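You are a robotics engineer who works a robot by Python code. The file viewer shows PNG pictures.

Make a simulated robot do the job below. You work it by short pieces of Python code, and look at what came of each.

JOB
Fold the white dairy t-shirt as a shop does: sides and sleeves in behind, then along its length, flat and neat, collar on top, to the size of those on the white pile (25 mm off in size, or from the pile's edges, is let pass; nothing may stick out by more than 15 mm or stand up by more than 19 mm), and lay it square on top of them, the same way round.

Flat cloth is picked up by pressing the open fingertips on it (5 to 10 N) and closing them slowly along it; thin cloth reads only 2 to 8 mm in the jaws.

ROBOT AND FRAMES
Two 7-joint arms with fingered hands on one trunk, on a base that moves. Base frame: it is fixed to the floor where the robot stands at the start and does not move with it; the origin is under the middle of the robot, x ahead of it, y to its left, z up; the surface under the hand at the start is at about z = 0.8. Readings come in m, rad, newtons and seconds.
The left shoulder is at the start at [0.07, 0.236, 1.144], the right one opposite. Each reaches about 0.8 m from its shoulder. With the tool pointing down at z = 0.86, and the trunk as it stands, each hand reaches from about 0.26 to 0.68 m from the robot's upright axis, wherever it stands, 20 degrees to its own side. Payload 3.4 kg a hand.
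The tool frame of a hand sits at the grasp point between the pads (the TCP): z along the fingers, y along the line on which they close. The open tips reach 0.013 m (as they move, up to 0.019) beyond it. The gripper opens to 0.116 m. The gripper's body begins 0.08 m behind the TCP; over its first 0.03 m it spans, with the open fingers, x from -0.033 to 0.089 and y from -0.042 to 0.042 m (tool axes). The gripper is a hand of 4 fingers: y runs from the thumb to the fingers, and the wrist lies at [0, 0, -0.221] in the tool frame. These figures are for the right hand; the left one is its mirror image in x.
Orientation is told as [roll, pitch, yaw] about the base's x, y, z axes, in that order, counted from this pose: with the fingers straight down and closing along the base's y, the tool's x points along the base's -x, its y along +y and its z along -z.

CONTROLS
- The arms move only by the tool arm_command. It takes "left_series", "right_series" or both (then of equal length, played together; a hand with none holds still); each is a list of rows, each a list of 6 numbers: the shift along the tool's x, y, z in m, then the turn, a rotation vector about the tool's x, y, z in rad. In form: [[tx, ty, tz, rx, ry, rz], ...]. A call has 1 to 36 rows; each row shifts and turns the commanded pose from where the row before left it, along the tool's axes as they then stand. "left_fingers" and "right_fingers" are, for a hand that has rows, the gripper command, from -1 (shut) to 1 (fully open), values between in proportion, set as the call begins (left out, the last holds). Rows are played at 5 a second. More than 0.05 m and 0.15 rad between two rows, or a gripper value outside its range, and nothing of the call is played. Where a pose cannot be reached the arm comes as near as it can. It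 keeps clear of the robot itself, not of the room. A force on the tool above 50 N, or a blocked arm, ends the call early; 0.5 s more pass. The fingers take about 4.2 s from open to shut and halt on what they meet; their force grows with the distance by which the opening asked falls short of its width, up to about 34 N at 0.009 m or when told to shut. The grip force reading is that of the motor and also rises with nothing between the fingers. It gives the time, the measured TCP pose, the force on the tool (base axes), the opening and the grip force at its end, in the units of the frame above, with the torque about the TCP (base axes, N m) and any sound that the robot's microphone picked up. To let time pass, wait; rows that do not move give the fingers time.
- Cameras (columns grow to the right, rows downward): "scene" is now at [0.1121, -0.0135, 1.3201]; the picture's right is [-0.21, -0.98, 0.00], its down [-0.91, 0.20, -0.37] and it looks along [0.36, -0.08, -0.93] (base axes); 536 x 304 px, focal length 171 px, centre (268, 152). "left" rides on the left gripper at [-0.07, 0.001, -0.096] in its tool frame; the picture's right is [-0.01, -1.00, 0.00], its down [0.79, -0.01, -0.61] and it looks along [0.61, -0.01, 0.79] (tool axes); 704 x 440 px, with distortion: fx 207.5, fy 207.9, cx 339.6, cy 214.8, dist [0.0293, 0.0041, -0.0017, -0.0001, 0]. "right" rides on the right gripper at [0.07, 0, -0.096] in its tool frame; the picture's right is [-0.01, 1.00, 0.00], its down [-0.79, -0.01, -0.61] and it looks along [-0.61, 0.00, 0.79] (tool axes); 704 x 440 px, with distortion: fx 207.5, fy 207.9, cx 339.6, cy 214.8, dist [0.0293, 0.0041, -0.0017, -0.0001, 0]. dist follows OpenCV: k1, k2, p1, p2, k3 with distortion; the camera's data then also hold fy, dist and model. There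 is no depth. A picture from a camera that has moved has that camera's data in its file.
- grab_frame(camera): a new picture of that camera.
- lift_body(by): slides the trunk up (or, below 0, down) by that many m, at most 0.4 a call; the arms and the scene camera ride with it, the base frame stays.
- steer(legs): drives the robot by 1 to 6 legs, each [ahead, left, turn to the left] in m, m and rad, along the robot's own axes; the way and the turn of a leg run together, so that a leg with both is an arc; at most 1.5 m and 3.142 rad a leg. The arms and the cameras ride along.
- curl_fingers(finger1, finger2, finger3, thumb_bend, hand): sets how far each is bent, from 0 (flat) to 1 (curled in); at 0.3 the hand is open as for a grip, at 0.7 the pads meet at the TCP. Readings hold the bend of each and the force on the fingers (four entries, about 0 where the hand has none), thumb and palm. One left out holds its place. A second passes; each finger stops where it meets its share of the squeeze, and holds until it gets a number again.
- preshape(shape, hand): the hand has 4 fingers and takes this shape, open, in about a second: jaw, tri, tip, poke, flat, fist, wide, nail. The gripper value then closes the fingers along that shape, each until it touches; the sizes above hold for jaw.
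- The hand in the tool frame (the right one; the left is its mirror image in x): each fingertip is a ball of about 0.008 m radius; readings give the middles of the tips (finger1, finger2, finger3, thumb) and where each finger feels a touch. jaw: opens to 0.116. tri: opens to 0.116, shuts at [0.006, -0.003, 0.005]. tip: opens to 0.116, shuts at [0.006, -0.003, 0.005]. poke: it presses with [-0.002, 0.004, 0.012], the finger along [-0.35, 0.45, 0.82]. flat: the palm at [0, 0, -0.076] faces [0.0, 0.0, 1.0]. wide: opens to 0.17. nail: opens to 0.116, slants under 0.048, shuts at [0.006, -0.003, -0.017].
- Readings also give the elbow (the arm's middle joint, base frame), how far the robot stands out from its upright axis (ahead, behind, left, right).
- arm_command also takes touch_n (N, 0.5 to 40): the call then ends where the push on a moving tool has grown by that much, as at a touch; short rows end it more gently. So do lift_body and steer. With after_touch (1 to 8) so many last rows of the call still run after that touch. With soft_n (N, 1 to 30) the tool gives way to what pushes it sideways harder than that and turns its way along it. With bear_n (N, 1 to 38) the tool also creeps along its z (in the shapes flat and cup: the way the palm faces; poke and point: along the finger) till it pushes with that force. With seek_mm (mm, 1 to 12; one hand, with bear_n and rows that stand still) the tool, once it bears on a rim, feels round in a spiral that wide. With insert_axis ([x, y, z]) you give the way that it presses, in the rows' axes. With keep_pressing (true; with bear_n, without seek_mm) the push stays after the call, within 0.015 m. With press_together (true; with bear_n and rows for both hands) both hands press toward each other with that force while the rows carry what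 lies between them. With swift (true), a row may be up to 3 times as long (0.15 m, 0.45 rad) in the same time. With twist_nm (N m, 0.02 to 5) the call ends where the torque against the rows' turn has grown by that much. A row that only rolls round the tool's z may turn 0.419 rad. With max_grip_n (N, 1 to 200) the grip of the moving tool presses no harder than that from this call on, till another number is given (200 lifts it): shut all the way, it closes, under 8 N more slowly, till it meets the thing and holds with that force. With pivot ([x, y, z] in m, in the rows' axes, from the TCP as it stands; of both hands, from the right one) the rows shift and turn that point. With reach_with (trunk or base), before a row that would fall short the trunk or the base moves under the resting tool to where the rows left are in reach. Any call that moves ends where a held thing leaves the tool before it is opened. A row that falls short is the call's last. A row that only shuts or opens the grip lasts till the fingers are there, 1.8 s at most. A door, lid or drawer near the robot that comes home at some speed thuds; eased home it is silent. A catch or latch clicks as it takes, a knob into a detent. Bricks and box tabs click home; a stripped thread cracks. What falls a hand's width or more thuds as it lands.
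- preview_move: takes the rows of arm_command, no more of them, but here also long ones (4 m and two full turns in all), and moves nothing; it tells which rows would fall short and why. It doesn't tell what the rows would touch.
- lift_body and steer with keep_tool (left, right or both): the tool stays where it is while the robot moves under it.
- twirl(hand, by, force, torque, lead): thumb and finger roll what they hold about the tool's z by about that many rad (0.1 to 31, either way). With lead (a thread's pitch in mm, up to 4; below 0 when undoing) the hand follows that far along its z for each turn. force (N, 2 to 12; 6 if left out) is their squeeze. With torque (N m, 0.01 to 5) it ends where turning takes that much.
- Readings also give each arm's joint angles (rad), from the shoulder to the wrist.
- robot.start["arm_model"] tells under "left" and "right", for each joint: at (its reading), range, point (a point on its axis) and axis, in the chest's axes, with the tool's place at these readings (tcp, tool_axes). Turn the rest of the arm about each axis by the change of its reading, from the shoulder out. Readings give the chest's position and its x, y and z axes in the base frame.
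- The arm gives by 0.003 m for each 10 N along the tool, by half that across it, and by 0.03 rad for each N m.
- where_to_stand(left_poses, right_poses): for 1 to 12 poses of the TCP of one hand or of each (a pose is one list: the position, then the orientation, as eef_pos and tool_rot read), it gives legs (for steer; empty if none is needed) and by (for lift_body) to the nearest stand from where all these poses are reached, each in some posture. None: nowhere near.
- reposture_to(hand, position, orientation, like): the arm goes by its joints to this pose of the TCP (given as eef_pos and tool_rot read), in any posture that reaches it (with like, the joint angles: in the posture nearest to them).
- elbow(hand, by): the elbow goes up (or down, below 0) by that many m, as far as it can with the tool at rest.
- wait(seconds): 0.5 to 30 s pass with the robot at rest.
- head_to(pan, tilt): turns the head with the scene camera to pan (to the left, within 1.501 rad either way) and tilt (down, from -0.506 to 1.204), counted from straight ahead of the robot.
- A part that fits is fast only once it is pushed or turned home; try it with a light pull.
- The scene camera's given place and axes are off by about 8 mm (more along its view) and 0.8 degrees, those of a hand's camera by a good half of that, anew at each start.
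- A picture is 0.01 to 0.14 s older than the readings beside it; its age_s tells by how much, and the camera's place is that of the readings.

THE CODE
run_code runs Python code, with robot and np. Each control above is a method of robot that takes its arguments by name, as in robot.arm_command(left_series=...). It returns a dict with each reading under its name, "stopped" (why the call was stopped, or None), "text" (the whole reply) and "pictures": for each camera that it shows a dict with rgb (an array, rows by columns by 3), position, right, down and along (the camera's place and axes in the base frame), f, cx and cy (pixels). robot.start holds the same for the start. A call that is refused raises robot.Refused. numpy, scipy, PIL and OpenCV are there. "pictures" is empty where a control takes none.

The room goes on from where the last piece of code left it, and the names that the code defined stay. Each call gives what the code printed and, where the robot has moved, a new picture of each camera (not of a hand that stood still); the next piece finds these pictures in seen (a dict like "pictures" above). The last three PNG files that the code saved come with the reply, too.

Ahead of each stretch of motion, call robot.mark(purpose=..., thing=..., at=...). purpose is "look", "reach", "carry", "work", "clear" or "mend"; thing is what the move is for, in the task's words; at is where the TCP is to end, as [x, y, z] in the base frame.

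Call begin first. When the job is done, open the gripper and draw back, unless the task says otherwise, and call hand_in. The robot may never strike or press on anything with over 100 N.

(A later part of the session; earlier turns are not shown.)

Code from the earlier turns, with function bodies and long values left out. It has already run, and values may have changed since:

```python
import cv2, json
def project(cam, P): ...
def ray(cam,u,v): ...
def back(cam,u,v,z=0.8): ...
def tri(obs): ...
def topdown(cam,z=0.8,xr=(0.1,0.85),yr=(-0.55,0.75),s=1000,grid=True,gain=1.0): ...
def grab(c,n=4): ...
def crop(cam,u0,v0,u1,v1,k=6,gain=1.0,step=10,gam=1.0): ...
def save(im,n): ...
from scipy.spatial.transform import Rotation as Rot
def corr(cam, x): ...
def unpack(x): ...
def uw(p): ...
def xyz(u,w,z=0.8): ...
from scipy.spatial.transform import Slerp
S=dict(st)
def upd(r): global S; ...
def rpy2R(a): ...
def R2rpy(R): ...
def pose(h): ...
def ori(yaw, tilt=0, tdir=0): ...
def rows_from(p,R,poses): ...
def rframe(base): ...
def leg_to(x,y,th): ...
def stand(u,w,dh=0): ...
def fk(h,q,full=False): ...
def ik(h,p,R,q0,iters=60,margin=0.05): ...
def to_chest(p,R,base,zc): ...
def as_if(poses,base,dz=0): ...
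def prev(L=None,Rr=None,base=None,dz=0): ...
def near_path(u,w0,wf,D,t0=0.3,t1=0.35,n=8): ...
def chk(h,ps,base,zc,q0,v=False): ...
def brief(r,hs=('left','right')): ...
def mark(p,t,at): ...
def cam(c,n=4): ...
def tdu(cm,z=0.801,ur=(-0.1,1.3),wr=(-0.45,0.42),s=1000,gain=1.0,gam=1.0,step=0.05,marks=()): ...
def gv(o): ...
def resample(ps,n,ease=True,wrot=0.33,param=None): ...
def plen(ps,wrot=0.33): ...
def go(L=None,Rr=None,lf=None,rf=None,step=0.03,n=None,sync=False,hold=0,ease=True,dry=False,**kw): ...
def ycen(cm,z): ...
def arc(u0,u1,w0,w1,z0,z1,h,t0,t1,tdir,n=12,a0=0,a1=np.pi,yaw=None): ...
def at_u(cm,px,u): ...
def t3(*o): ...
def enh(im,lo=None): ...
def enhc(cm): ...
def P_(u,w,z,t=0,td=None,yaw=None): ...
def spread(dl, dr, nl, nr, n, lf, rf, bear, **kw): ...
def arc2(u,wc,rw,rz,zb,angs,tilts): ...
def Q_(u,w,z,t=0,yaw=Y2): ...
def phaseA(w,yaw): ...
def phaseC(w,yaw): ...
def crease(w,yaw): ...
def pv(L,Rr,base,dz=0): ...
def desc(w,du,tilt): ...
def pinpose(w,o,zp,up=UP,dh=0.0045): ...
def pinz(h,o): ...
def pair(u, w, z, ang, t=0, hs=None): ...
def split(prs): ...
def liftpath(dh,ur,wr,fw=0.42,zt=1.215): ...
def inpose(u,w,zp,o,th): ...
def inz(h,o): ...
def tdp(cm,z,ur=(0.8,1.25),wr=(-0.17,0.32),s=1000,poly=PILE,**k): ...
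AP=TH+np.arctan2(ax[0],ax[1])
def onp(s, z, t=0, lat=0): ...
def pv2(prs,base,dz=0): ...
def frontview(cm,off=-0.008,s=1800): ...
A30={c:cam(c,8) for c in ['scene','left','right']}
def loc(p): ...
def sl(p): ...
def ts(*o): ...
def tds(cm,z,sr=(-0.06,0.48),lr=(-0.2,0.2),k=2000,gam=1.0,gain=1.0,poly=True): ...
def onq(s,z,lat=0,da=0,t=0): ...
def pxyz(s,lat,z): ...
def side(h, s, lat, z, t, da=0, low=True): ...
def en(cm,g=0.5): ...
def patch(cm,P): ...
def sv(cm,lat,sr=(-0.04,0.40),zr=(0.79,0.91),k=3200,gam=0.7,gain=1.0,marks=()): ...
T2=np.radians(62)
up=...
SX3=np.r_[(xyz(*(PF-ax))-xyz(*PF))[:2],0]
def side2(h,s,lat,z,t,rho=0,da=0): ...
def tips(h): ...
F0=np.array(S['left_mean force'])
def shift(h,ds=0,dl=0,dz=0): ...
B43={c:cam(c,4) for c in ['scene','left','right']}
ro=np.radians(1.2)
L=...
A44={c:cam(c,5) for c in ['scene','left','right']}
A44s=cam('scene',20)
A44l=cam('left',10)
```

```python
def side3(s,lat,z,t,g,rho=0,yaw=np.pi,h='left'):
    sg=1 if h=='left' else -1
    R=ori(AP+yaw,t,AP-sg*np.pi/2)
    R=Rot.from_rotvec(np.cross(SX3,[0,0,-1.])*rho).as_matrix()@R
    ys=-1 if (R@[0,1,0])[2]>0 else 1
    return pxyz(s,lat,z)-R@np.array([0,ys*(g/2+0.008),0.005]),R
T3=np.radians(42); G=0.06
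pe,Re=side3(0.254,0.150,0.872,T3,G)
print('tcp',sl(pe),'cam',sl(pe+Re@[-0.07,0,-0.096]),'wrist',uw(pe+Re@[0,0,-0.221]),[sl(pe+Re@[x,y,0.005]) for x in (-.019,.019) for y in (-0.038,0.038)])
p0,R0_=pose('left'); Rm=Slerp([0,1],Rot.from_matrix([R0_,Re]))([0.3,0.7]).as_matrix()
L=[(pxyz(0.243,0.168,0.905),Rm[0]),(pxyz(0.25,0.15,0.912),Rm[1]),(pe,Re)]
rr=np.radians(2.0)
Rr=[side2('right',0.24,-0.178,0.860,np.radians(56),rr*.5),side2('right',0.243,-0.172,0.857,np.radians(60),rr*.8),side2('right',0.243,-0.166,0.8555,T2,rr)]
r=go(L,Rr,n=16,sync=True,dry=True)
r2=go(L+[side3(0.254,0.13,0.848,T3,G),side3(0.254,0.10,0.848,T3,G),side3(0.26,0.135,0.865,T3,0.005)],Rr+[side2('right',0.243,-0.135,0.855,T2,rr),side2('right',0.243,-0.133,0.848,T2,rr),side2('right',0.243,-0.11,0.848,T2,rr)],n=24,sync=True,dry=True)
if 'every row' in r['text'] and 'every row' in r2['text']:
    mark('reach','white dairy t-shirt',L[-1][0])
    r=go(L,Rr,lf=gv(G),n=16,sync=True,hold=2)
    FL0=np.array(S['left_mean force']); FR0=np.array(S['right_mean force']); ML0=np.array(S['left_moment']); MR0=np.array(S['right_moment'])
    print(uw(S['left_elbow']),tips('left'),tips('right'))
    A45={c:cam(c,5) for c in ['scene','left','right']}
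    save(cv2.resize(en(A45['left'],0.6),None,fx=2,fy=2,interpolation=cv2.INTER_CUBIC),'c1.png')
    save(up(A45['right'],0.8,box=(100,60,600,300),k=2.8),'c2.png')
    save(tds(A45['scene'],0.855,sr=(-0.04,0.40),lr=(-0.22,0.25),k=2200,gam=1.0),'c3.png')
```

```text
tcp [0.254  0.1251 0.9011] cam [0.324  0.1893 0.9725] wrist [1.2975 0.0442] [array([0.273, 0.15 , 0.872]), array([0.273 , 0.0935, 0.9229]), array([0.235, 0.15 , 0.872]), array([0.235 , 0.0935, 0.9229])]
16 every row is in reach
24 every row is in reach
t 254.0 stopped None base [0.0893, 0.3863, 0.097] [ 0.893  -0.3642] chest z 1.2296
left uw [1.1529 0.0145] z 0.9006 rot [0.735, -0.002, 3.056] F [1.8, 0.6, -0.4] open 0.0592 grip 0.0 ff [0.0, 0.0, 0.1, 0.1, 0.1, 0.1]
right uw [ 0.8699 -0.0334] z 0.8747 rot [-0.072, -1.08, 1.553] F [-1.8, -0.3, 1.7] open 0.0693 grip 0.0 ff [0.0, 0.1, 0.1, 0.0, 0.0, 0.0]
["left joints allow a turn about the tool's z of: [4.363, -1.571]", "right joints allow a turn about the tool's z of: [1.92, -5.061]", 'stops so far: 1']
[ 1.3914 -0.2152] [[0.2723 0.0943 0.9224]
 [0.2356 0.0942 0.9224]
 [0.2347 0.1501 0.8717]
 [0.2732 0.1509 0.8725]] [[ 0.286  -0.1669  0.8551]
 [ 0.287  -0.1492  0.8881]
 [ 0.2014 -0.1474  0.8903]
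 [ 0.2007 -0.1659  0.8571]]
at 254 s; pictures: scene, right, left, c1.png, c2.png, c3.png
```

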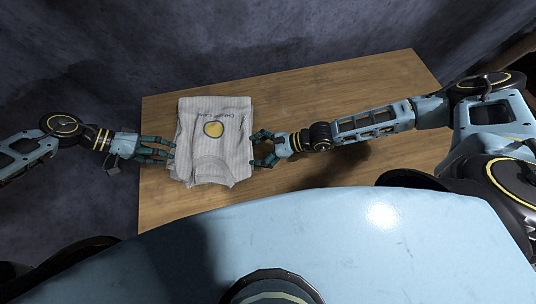

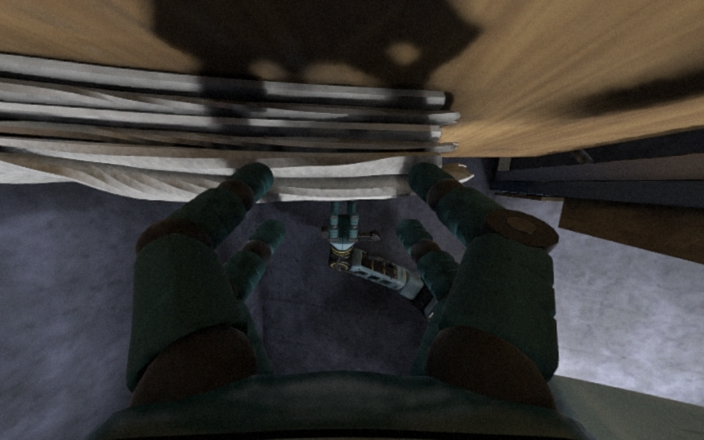

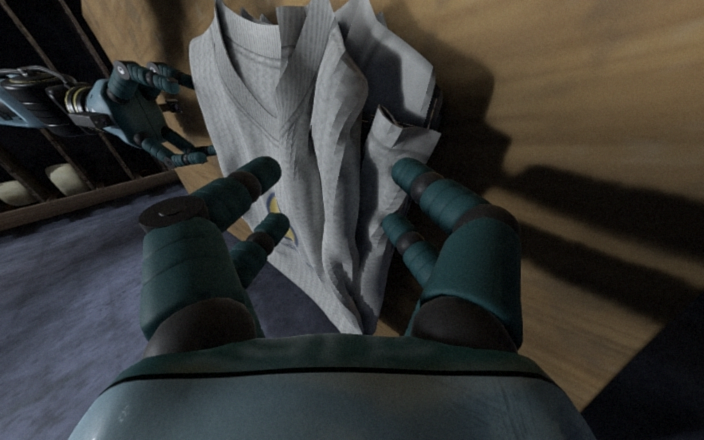

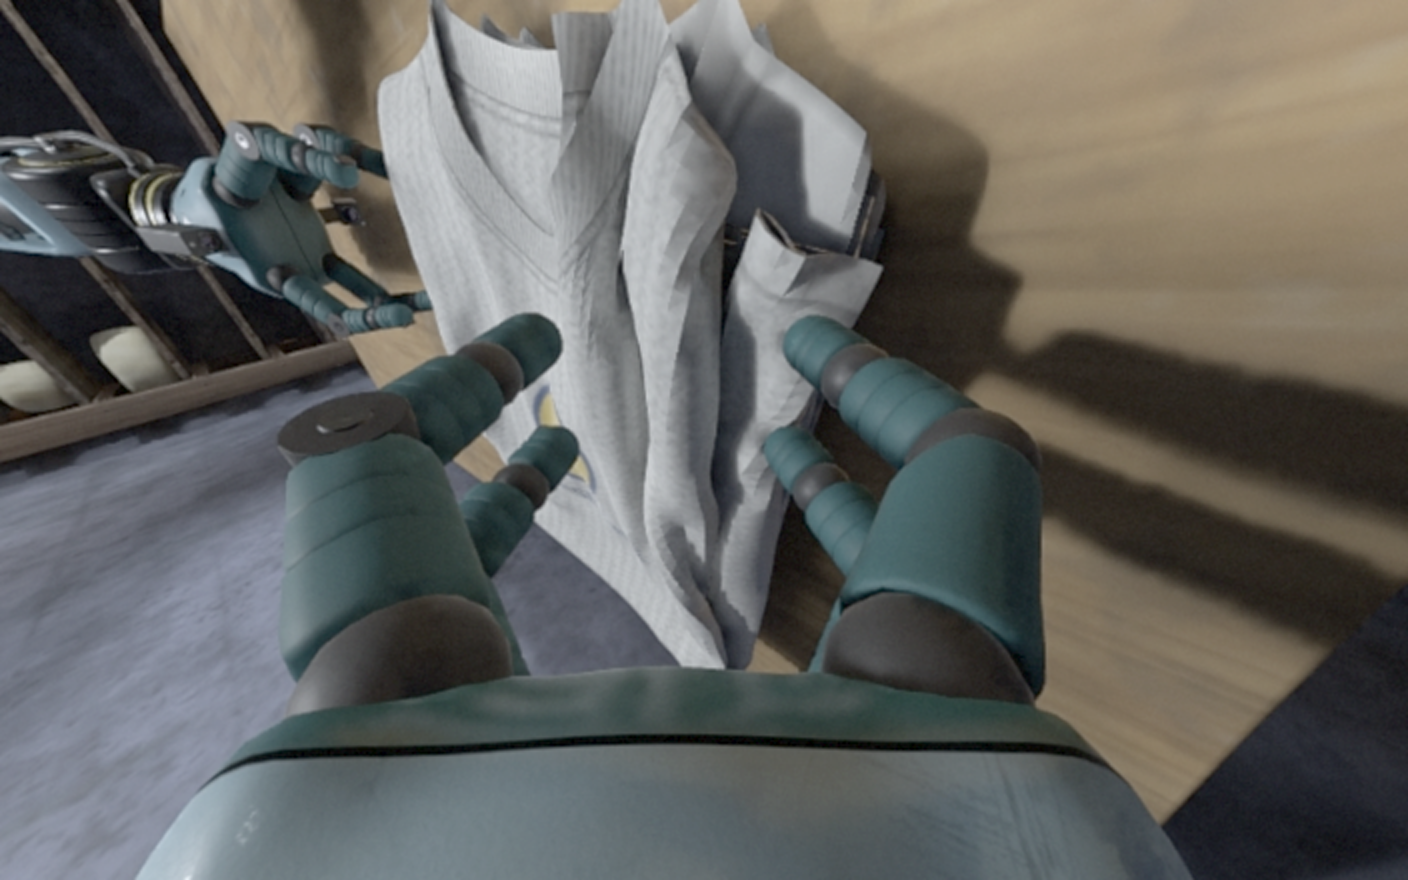

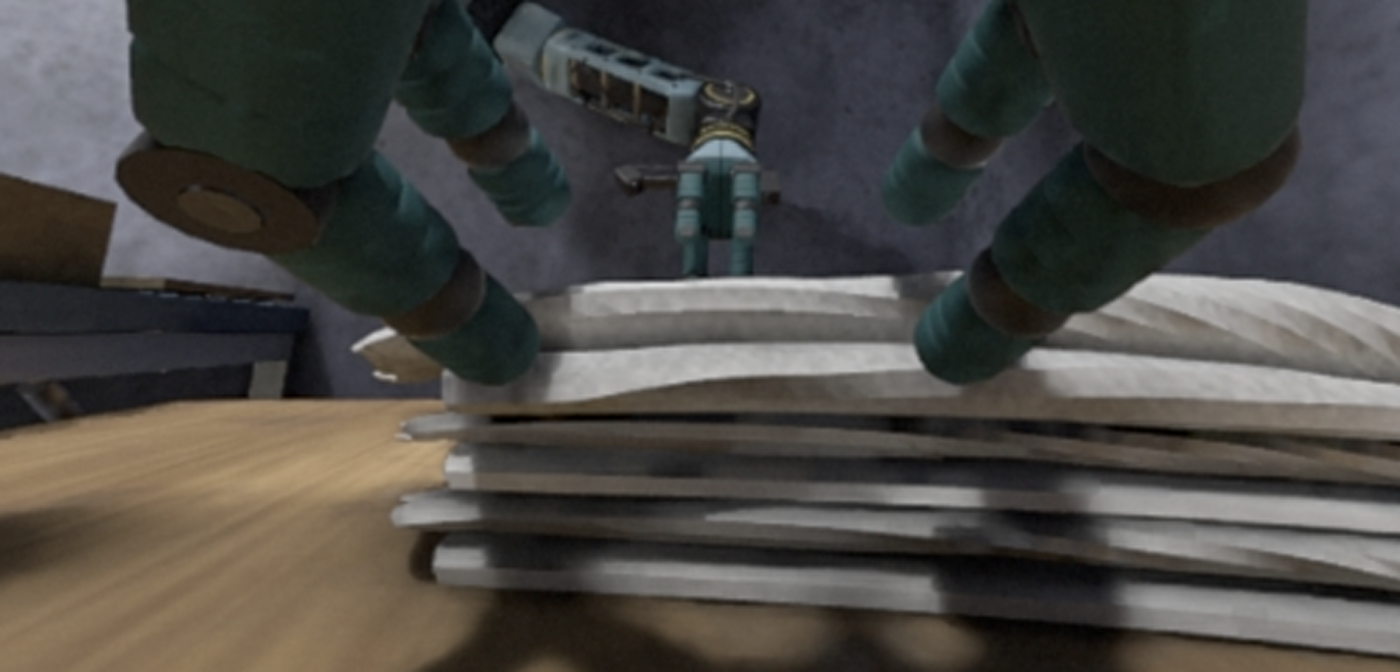

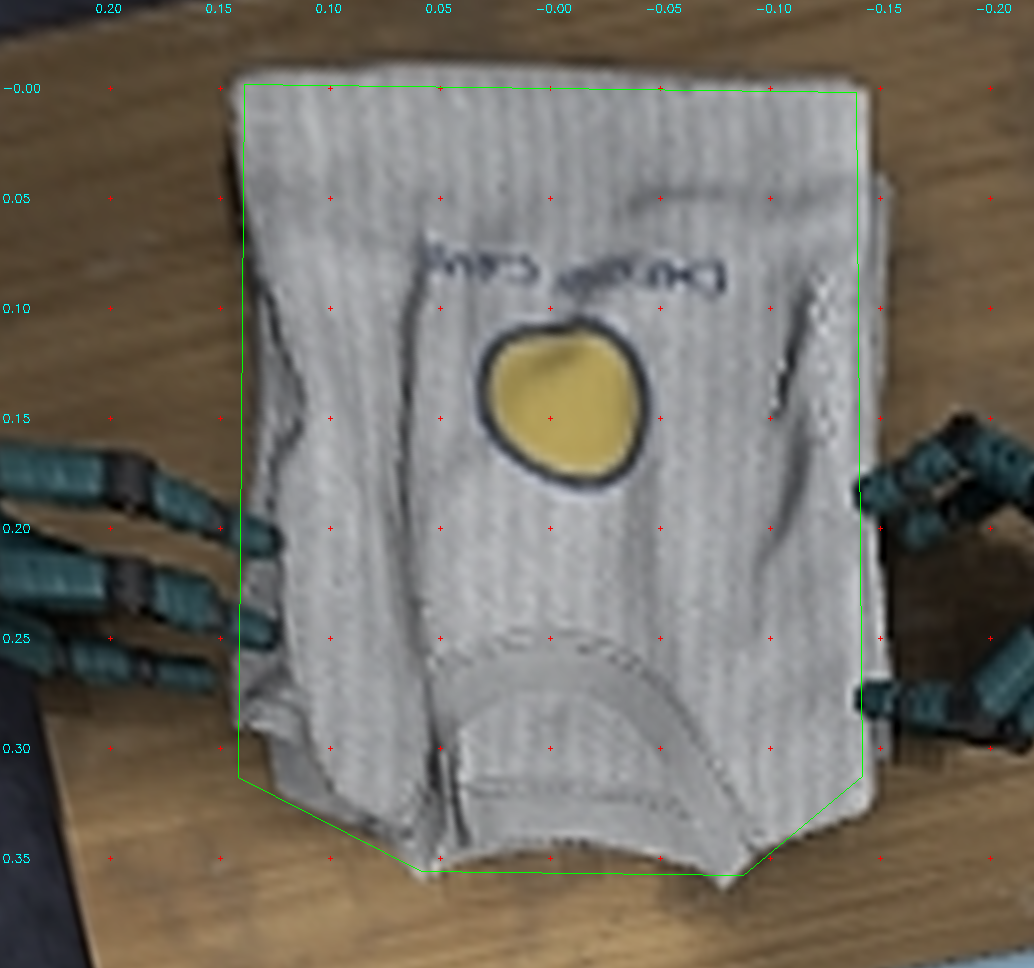

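```python
A45l=cam('left',10)
save(np.hstack([tds(A45l,0.848,sr=(0.1,0.38),lr=(-0.02,0.19),k=3200,gam=0.6),tds(A45l,0.87,sr=(0.1,0.38),lr=(-0.02,0.19),k=3200,gam=0.6)]),'c1.png')
save(crop(A45l,270,0,460,190,k=6,gam=0.6),'c2.png')
print('hem corner',ts((A45l,441,133),(A44l,259.5,137),(A44s,166,168)))
print('flap peak',ts((A45l,379,104.5),(A44s,175.5,168.5)))
```

```text
hem corner (array([0.2849, 0.1504, 0.8408]), array([0.0018, 0.0013, 0.0021]))
flap peak (array([0.2939, 0.1121, 0.8528]), array([0.0041, 0.0041]))
at 254 s; pictures: c1.png, c2.png
```

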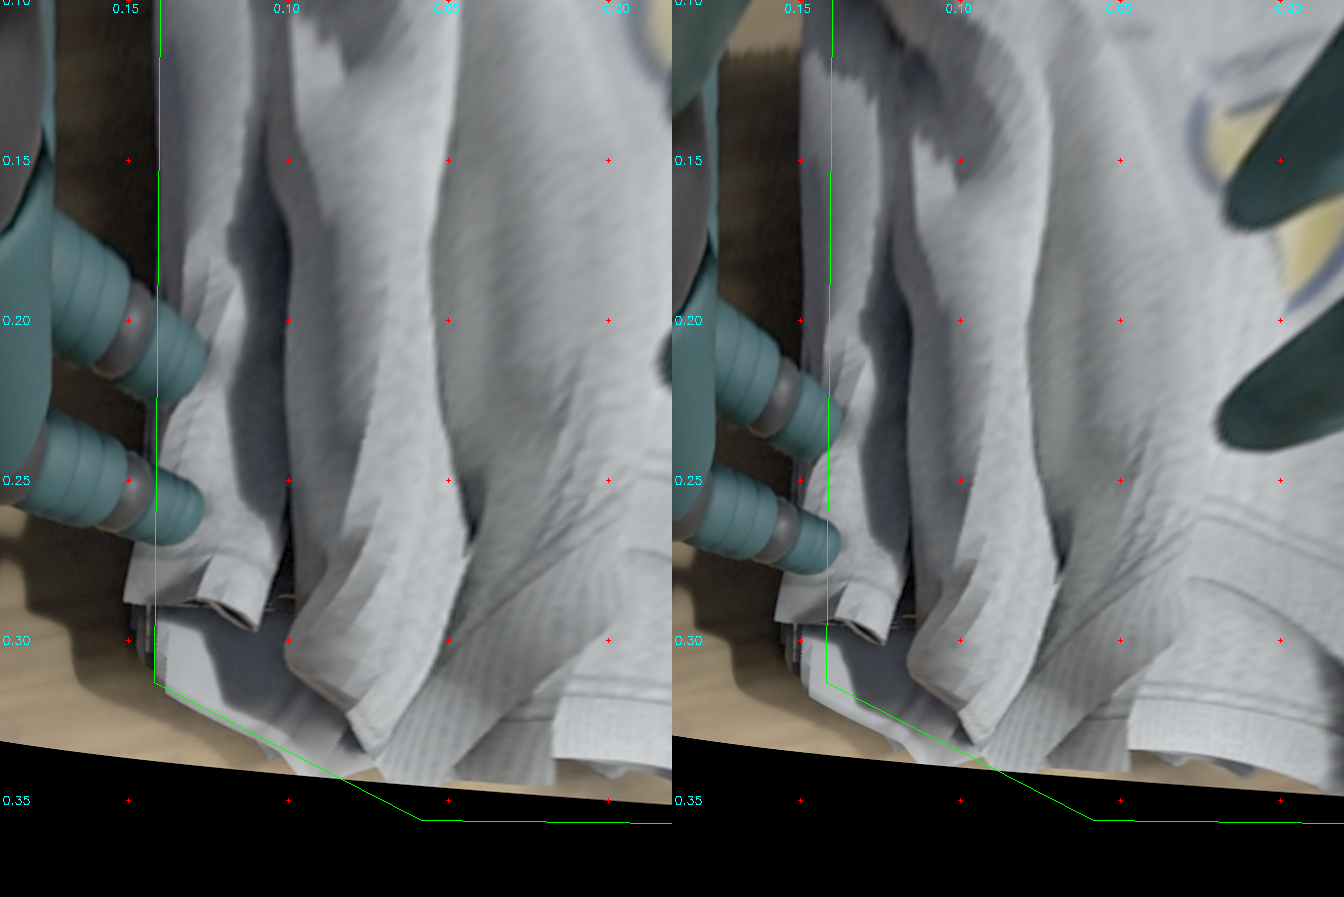

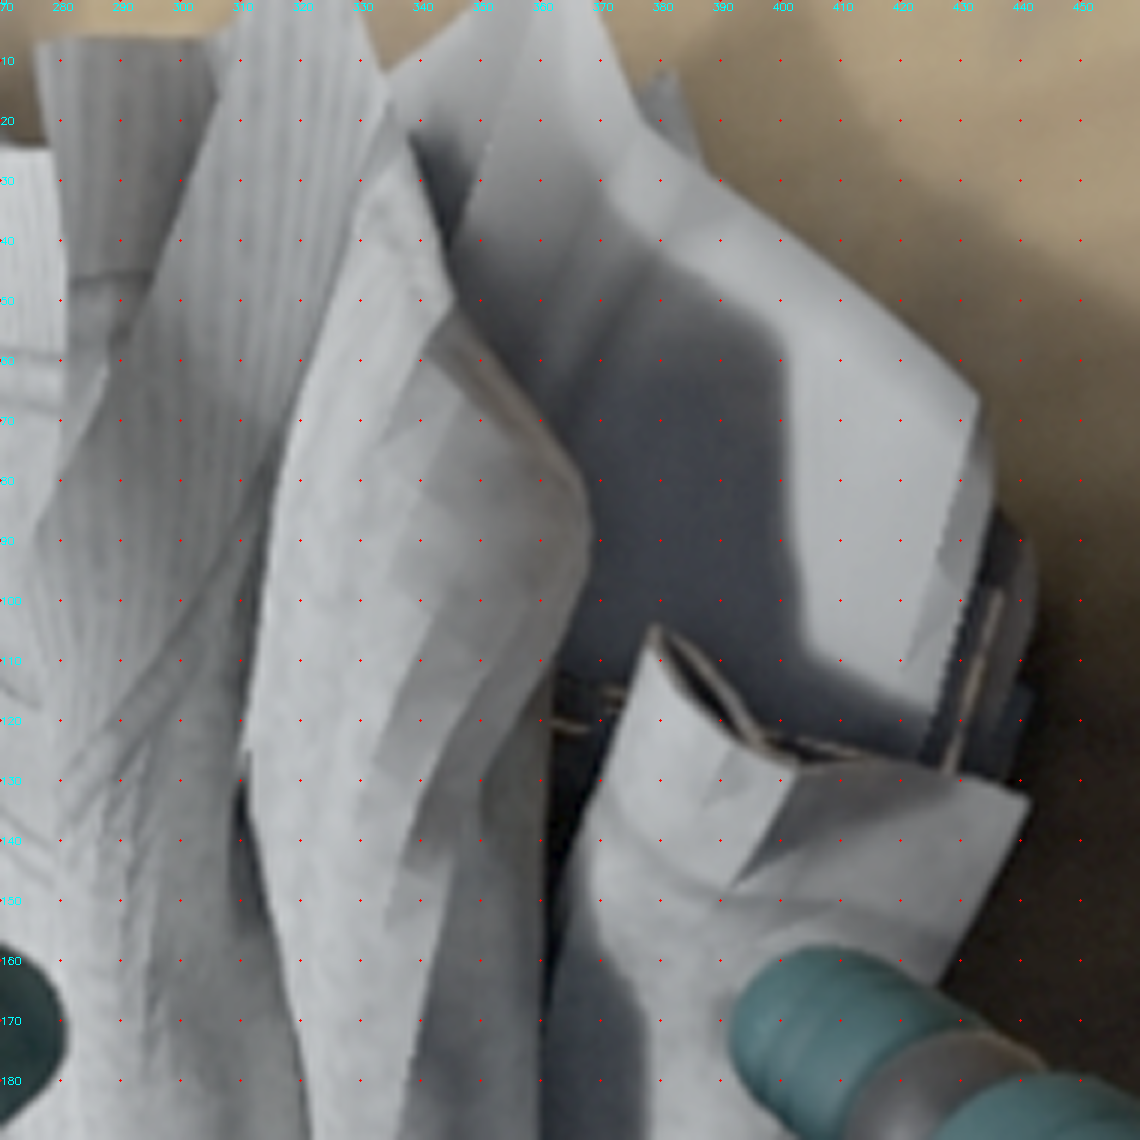

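```python
rl=np.radians(1.5)
L=[side3(0.254,0.140,0.868,T3,G,rl*.5),side3(0.253,0.132,0.860,T3,G,rl),side3(0.253,0.130,0.8495,T3,G,rl)]
Rr=[side2('right',0.243,-0.150,0.8545,T2,rr),side2('right',0.243,-0.135,0.8565,T2,rr),side2('right',0.243,-0.131,0.8498,T2,rl)]
mark('work','white dairy t-shirt',L[-1][0])
r=go(L,Rr,n=9,sync=True,hold=2,ease=False,touch_n=12)
def rep():
    print('dF L',np.round(np.array(S['left_mean force'])-FL0,1),'dM',np.round(np.array(S['left_moment'])-ML0,2),'| dF R',np.round(np.array(S['right_mean force'])-FR0,1),'dM',np.round(np.array(S['right_moment'])-MR0,2))
rep(); print(tips('left')[2:],tips('right')[[0,3]])
B46={c:cam(c,4) for c in ['scene','left','right']}
save(crop(B46['left'],200,0,520,260,k=4,gam=0.6,step=20),'c1.png')
save(up(B46['right'],0.8,box=(100,30,600,270),k=2.8),'c2.png')
save(tds(B46['scene'],0.85,sr=(-0.04,0.40),lr=(-0.22,0.25),k=2200,gam=1.0),'c3.png')
```

```text
t 256.4 stopped None base [0.0893, 0.3863, 0.097] [ 0.893  -0.3642] chest z 1.2298
left uw [1.1326 0.0104] z 0.8802 rot [0.73, 0.03, 3.061] F [2.5, 1.7, 1.8] open 0.059 grip 0.1 ff [0.0, 0.0, 0.0, 0.0, 0.0, 0.0]
right uw [ 0.9036 -0.0271] z 0.8715 rot [-0.051, -1.087, 1.539] F [-1.4, -3.8, 8.8] open 0.0697 grip 0.1 ff [0.1, 0.0, 0.0, 0.0, 0.1, 0.1]
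["left joints allow a turn about the tool's z of: [4.363, -1.571]", "right joints allow a turn about the tool's z of: [2.269, -5.061]", 'stops so far: 1']
dF L [0.6 0.8 1.8] dM [ 0.04  0.02 -0.03] | dF R [ 0.2 -3.1  6.2] dM [-0.04  0.24  0.1 ]
[[0.2338 0.1297 0.8521]
 [0.2723 0.1303 0.8516]] [[ 0.2872 -0.1319  0.8507]
 [ 0.2015 -0.1313  0.8534]]
at 257 s; pictures: scene, right, left, c1.png, c2.png, c3.png
```

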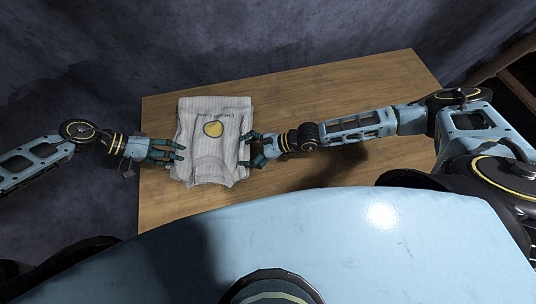

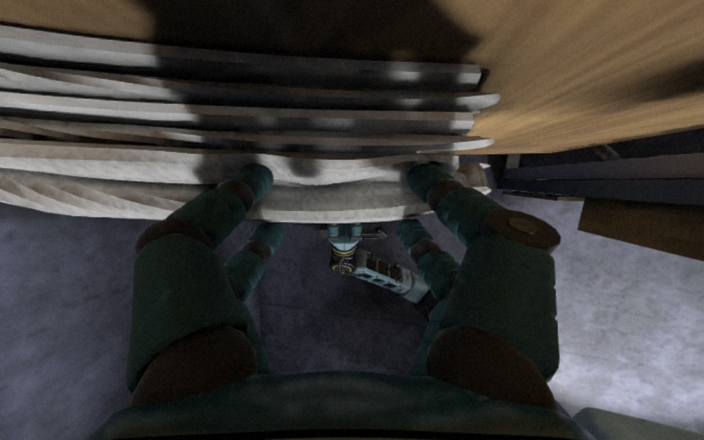

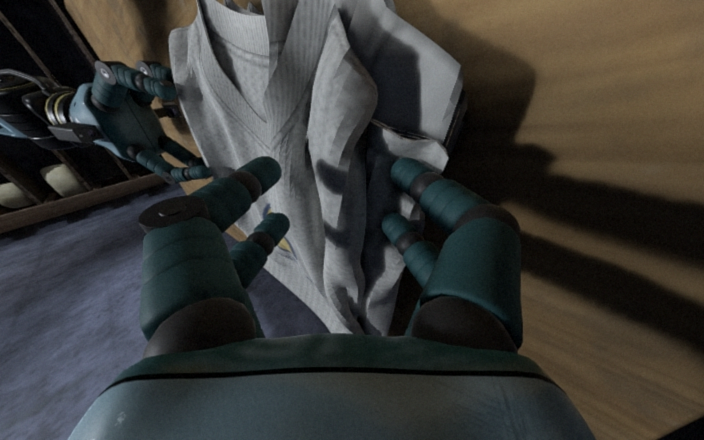

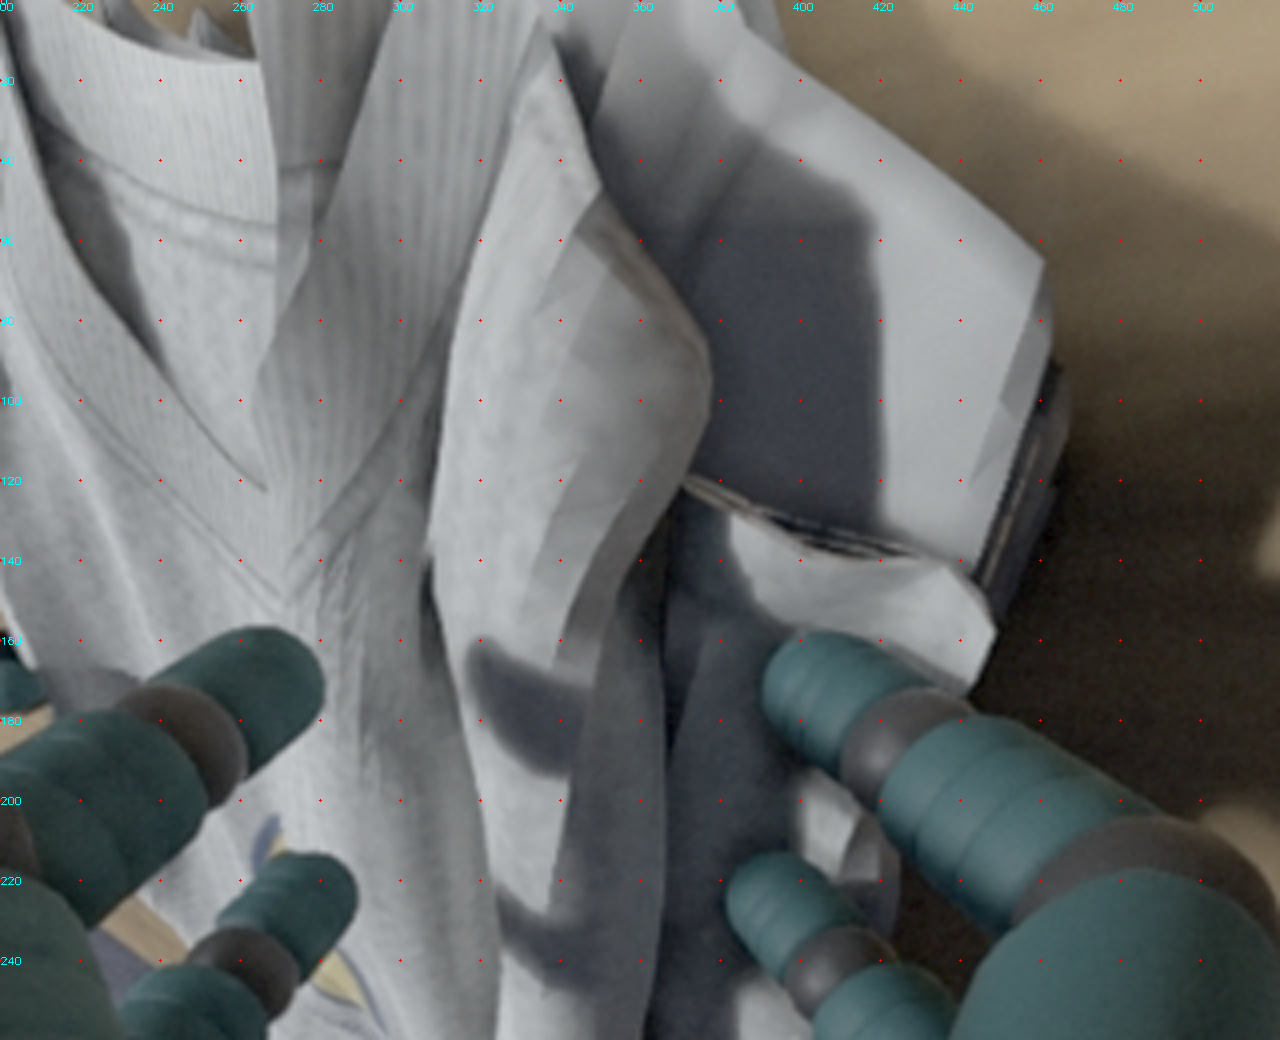

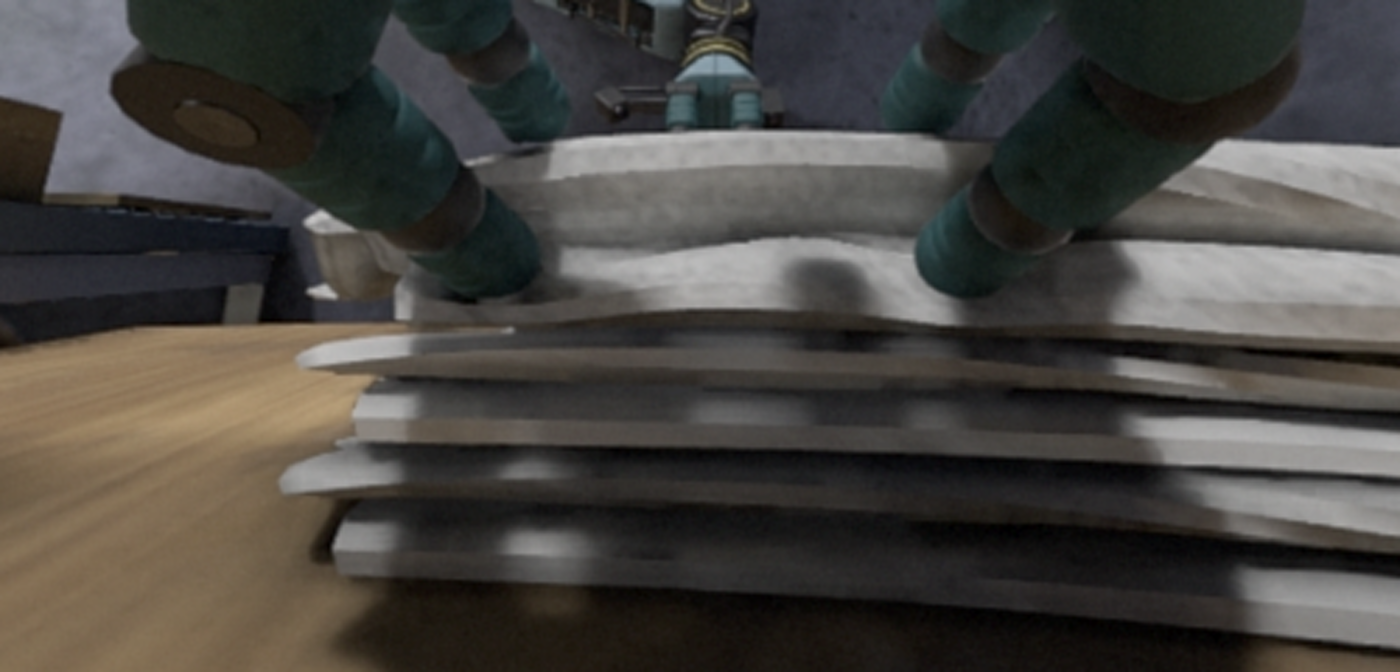

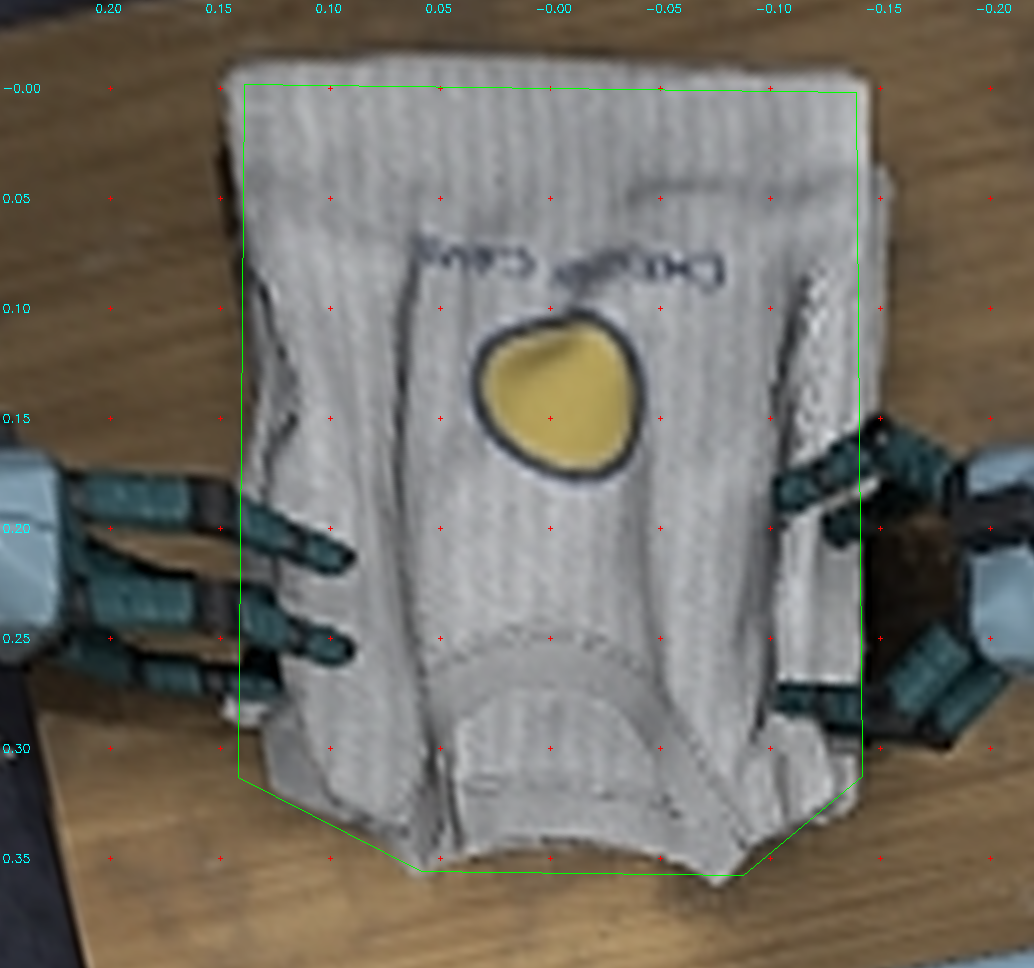

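```python
L=[shift('left',0,-0.002,-0.0032),shift('left',0,-0.017,-0.0038)]
mark('work','white dairy t-shirt',L[-1][0])
r=go(L,None,n=6,hold=2,ease=False,touch_n=12); rep(); print(tips('left')[2:])
B47={c:cam(c,4) for c in ['scene','left','right']}
save(crop(B47['left'],200,0,520,260,k=4,gam=0.6,step=20),'c1.png')
save(np.hstack([tds(B47['left'],0.845,sr=(0.1,0.38),lr=(-0.02,0.19),k=3200,gam=0.6),tds(B47['left'],0.87,sr=(0.1,0.38),lr=(-0.02,0.19),k=3200,gam=0.6)]),'c2.png')
```

```text
t 258.9 stopped None base [0.0893, 0.3863, 0.097] [ 0.893  -0.3642] chest z 1.2297
left uw [1.1193 0.0083] z 0.8793 rot [0.716, 0.032, 3.065] F [2.2, 7.2, 11.4] open 0.0596 grip 0.0 ff [0.0, 0.0, 0.1, 0.0, 0.0, 0.1]
["left joints allow a turn about the tool's z of: [4.538, -1.571]", 'stops so far: 1']
dF L [ 0.5  6.4 12.7] dM [ 0.43  0.05 -0.02] | dF R [ 0.8 -3.2  6.9] dM [-0.06  0.22  0.1 ]
[[0.2333 0.1167 0.8516]
 [0.2703 0.1168 0.8494]]
at 259 s; pictures: scene, left, c1.png, c2.png
```

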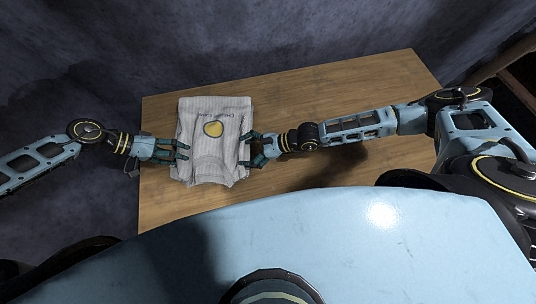

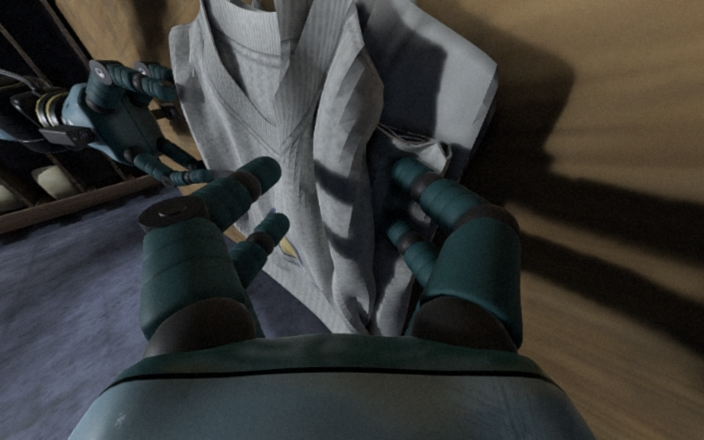

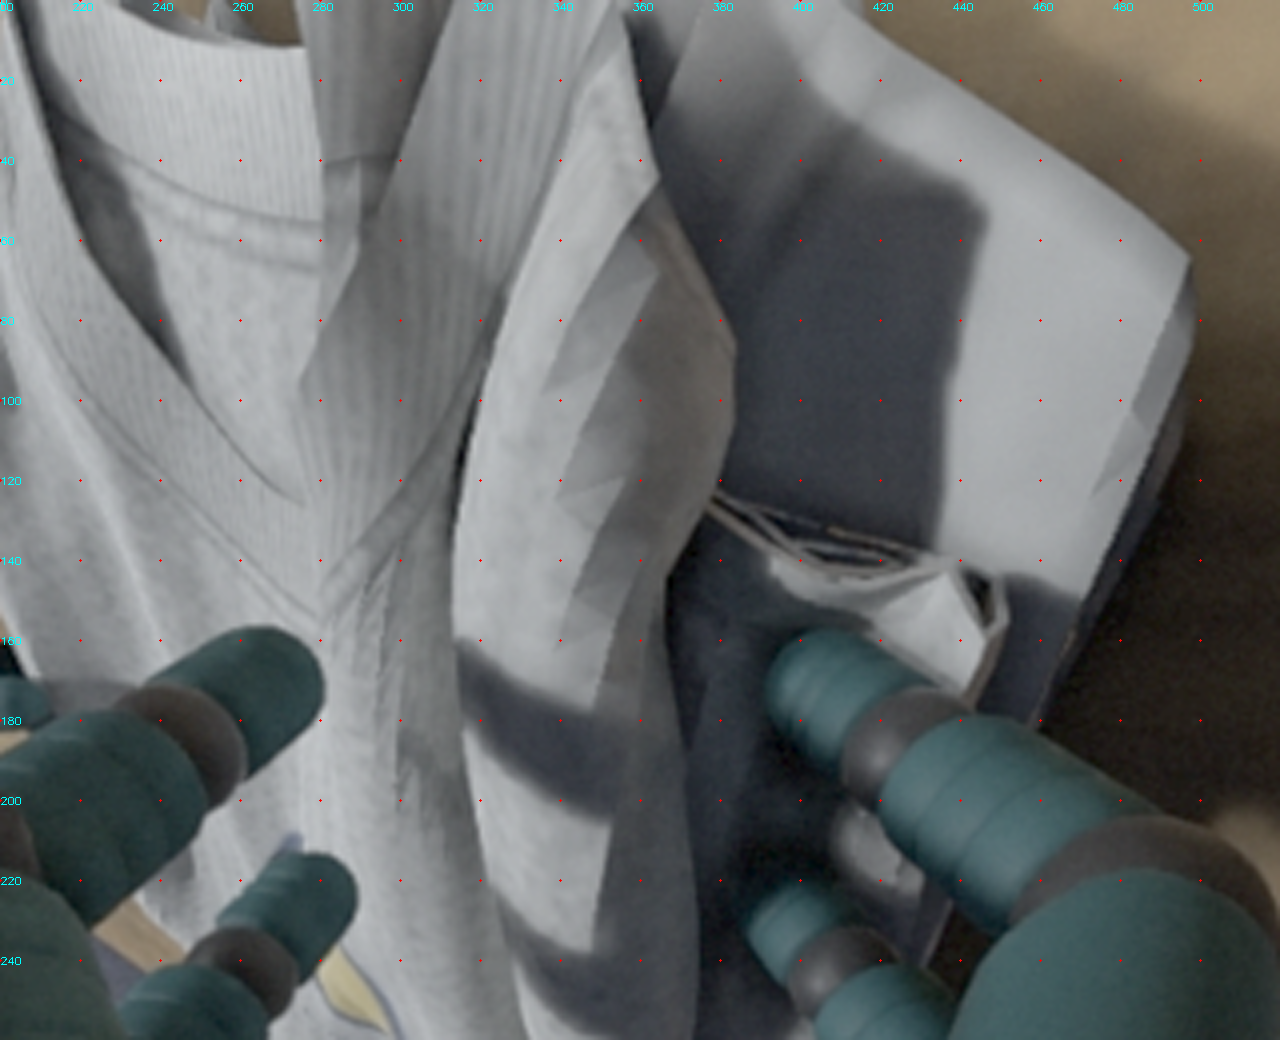

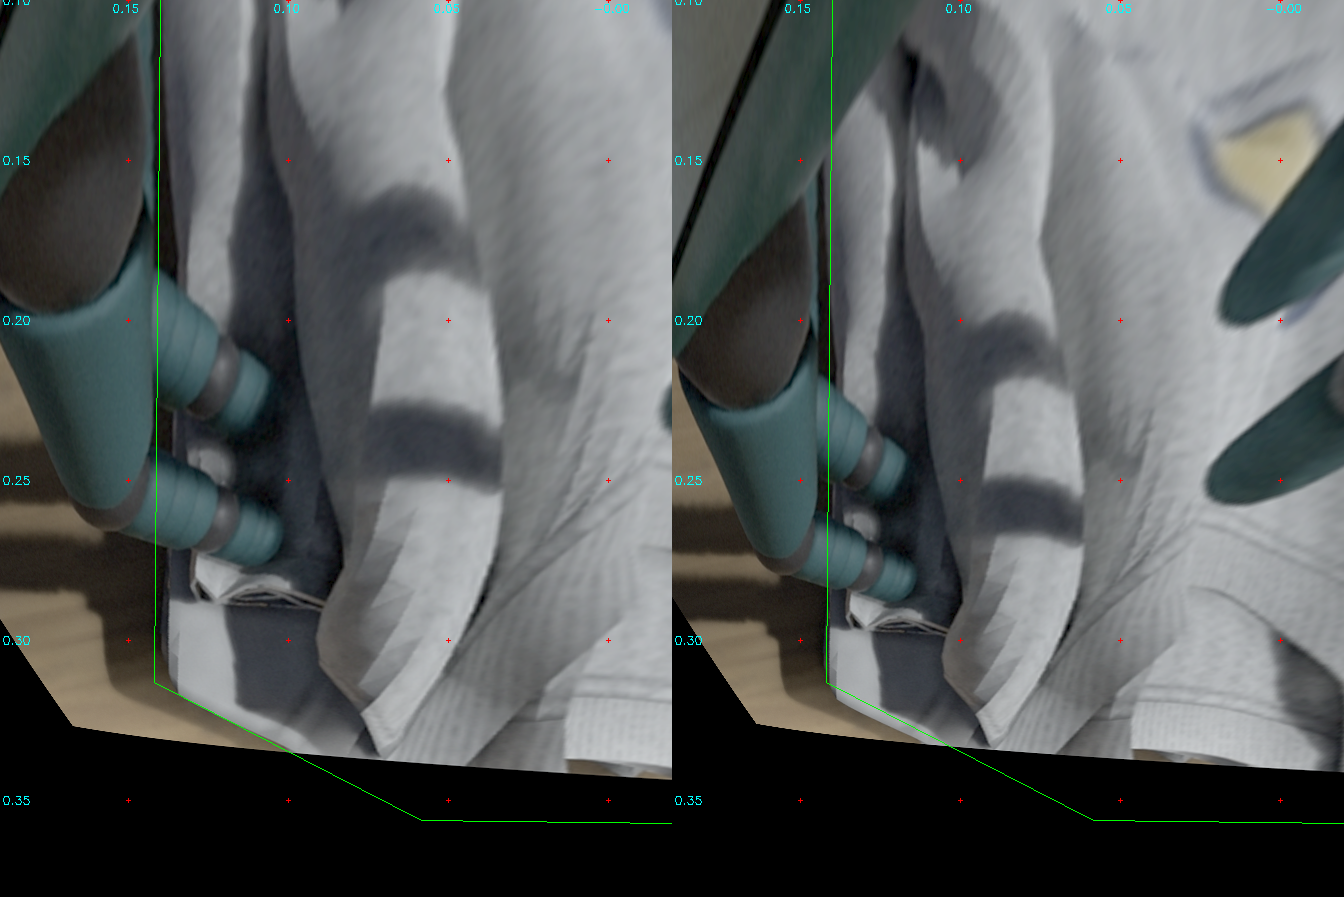

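```python
sc=cam('scene',16); lc=cam('left',8)
kw_=dict(sr=(0.1,0.38),lr=(0.0,0.16),k=2900)
save(np.hstack([tds(sc,0.878,gam=1.3,gain=1.15,**kw_),tds(lc,0.878,gam=0.6,**kw_),tds(lc,0.862,gam=0.6,**kw_)]),'c1.png')
save(sv(B47['right'],0.06,sr=(0.05,0.42),k=3600),'c2.png')
print(sl(lc['position']),tips('left'))
```

```text
[0.3237 0.1523 0.95  ] [[0.2721 0.0595 0.8999]
 [0.2354 0.0598 0.9012]
 [0.2333 0.1167 0.8516]
 [0.2703 0.1168 0.8494]]
at 259 s; pictures: c1.png, c2.png
```

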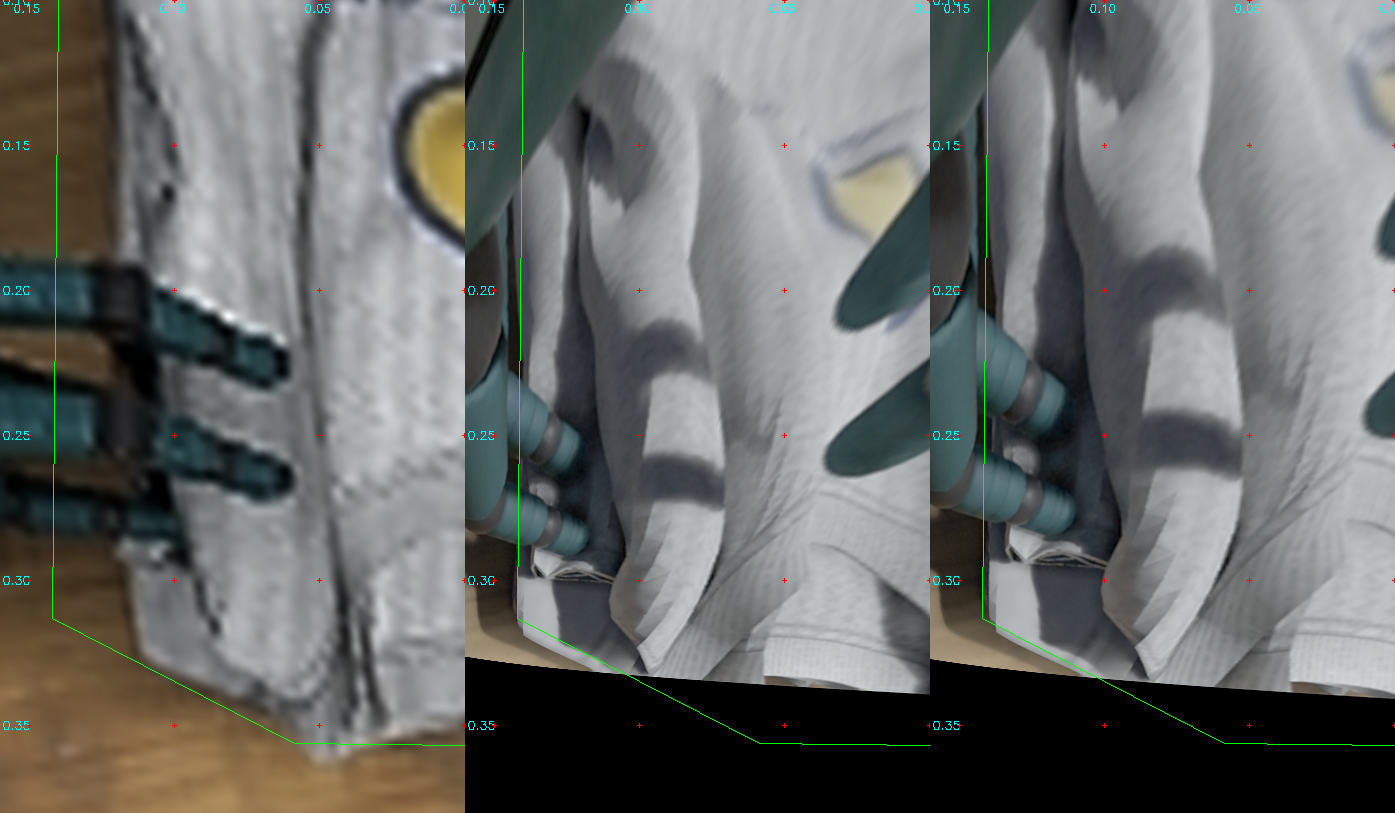

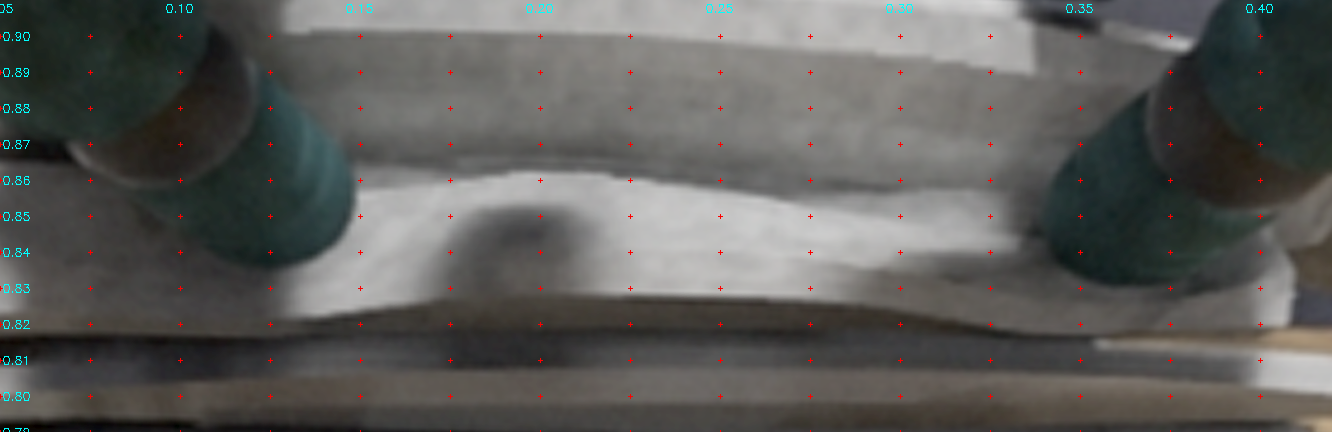

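```python
def side4(s,lat,z,t,rho=0,h='left',yaw=np.pi,da=0):
    sg=1 if h=='left' else -1
    R=ori(AP+yaw+da,t,AP+da-sg*np.pi/2)
    R=Rot.from_rotvec(np.cross(SX3,[0,0,-1.])*rho).as_matrix()@R
    return pxyz(s,lat,z)-R@np.array([0,0,0.005]),R
r4=np.radians(5)
L=[shift('left',0,0.001,0.009),side4(0.262,0.087,0.879,np.radians(30),r4*.6),side4(0.269,0.083,0.8675,np.radians(19),r4)]
print([sl(L[-1][0]+L[-1][1]@[x,y,0.005]) for x in (-.019,.019) for y in (-0.032,0.032)])
r=go(L,None,n=8,dry=True)
if 'every row' in r['text']:
    mark('reach','white dairy t-shirt',L[-1][0])
    r=go(L,None,lf=gv(0.05),n=8,hold=2,ease=False); rep(); print(tips('left'))
    B48={c:cam(c,4) for c in ['scene','left']}
    save(crop(B48['left'],200,0,520,300,k=3,gam=0.6,step=20),'c1.png')
    save(tds(B48['scene'],0.86,sr=(-0.04,0.40),lr=(-0.22,0.25),k=2000,gam=1.0),'c3.png')
```

```text
[array([0.287 , 0.1133, 0.8555]), array([0.2888, 0.0527, 0.8762]), array([0.2492, 0.1133, 0.8588]), array([0.251 , 0.0527, 0.8795])]
8 every row is in reach
t 261.7 stopped None base [0.0893, 0.3863, 0.097] [ 0.893  -0.3642] chest z 1.2286
left uw [ 1.1129 -0.0099] z 0.8686 rot [0.344, 0.082, 3.06] F [1.6, 0.2, 0.7] open 0.0143 grip 0.6 ff [0.0, 0.1, 0.0, 0.0, 0.1, 0.0]
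["left joints allow a turn about the tool's z of: [5.061, -0.873]", 'stops so far: 1']
dF L [-0.5 -0.5  0.9] dM [ 0.14 -0.07  0.13] | dF R [ 0.3 -1.7  6. ] dM [-0.08  0.19  0.03]
[[0.289  0.0674 0.8674]
 [0.2505 0.0667 0.871 ]
 [0.25   0.093  0.8615]
 [0.2873 0.0943 0.8583]]
at 262 s; pictures: scene, left, c1.png, c3.png
```

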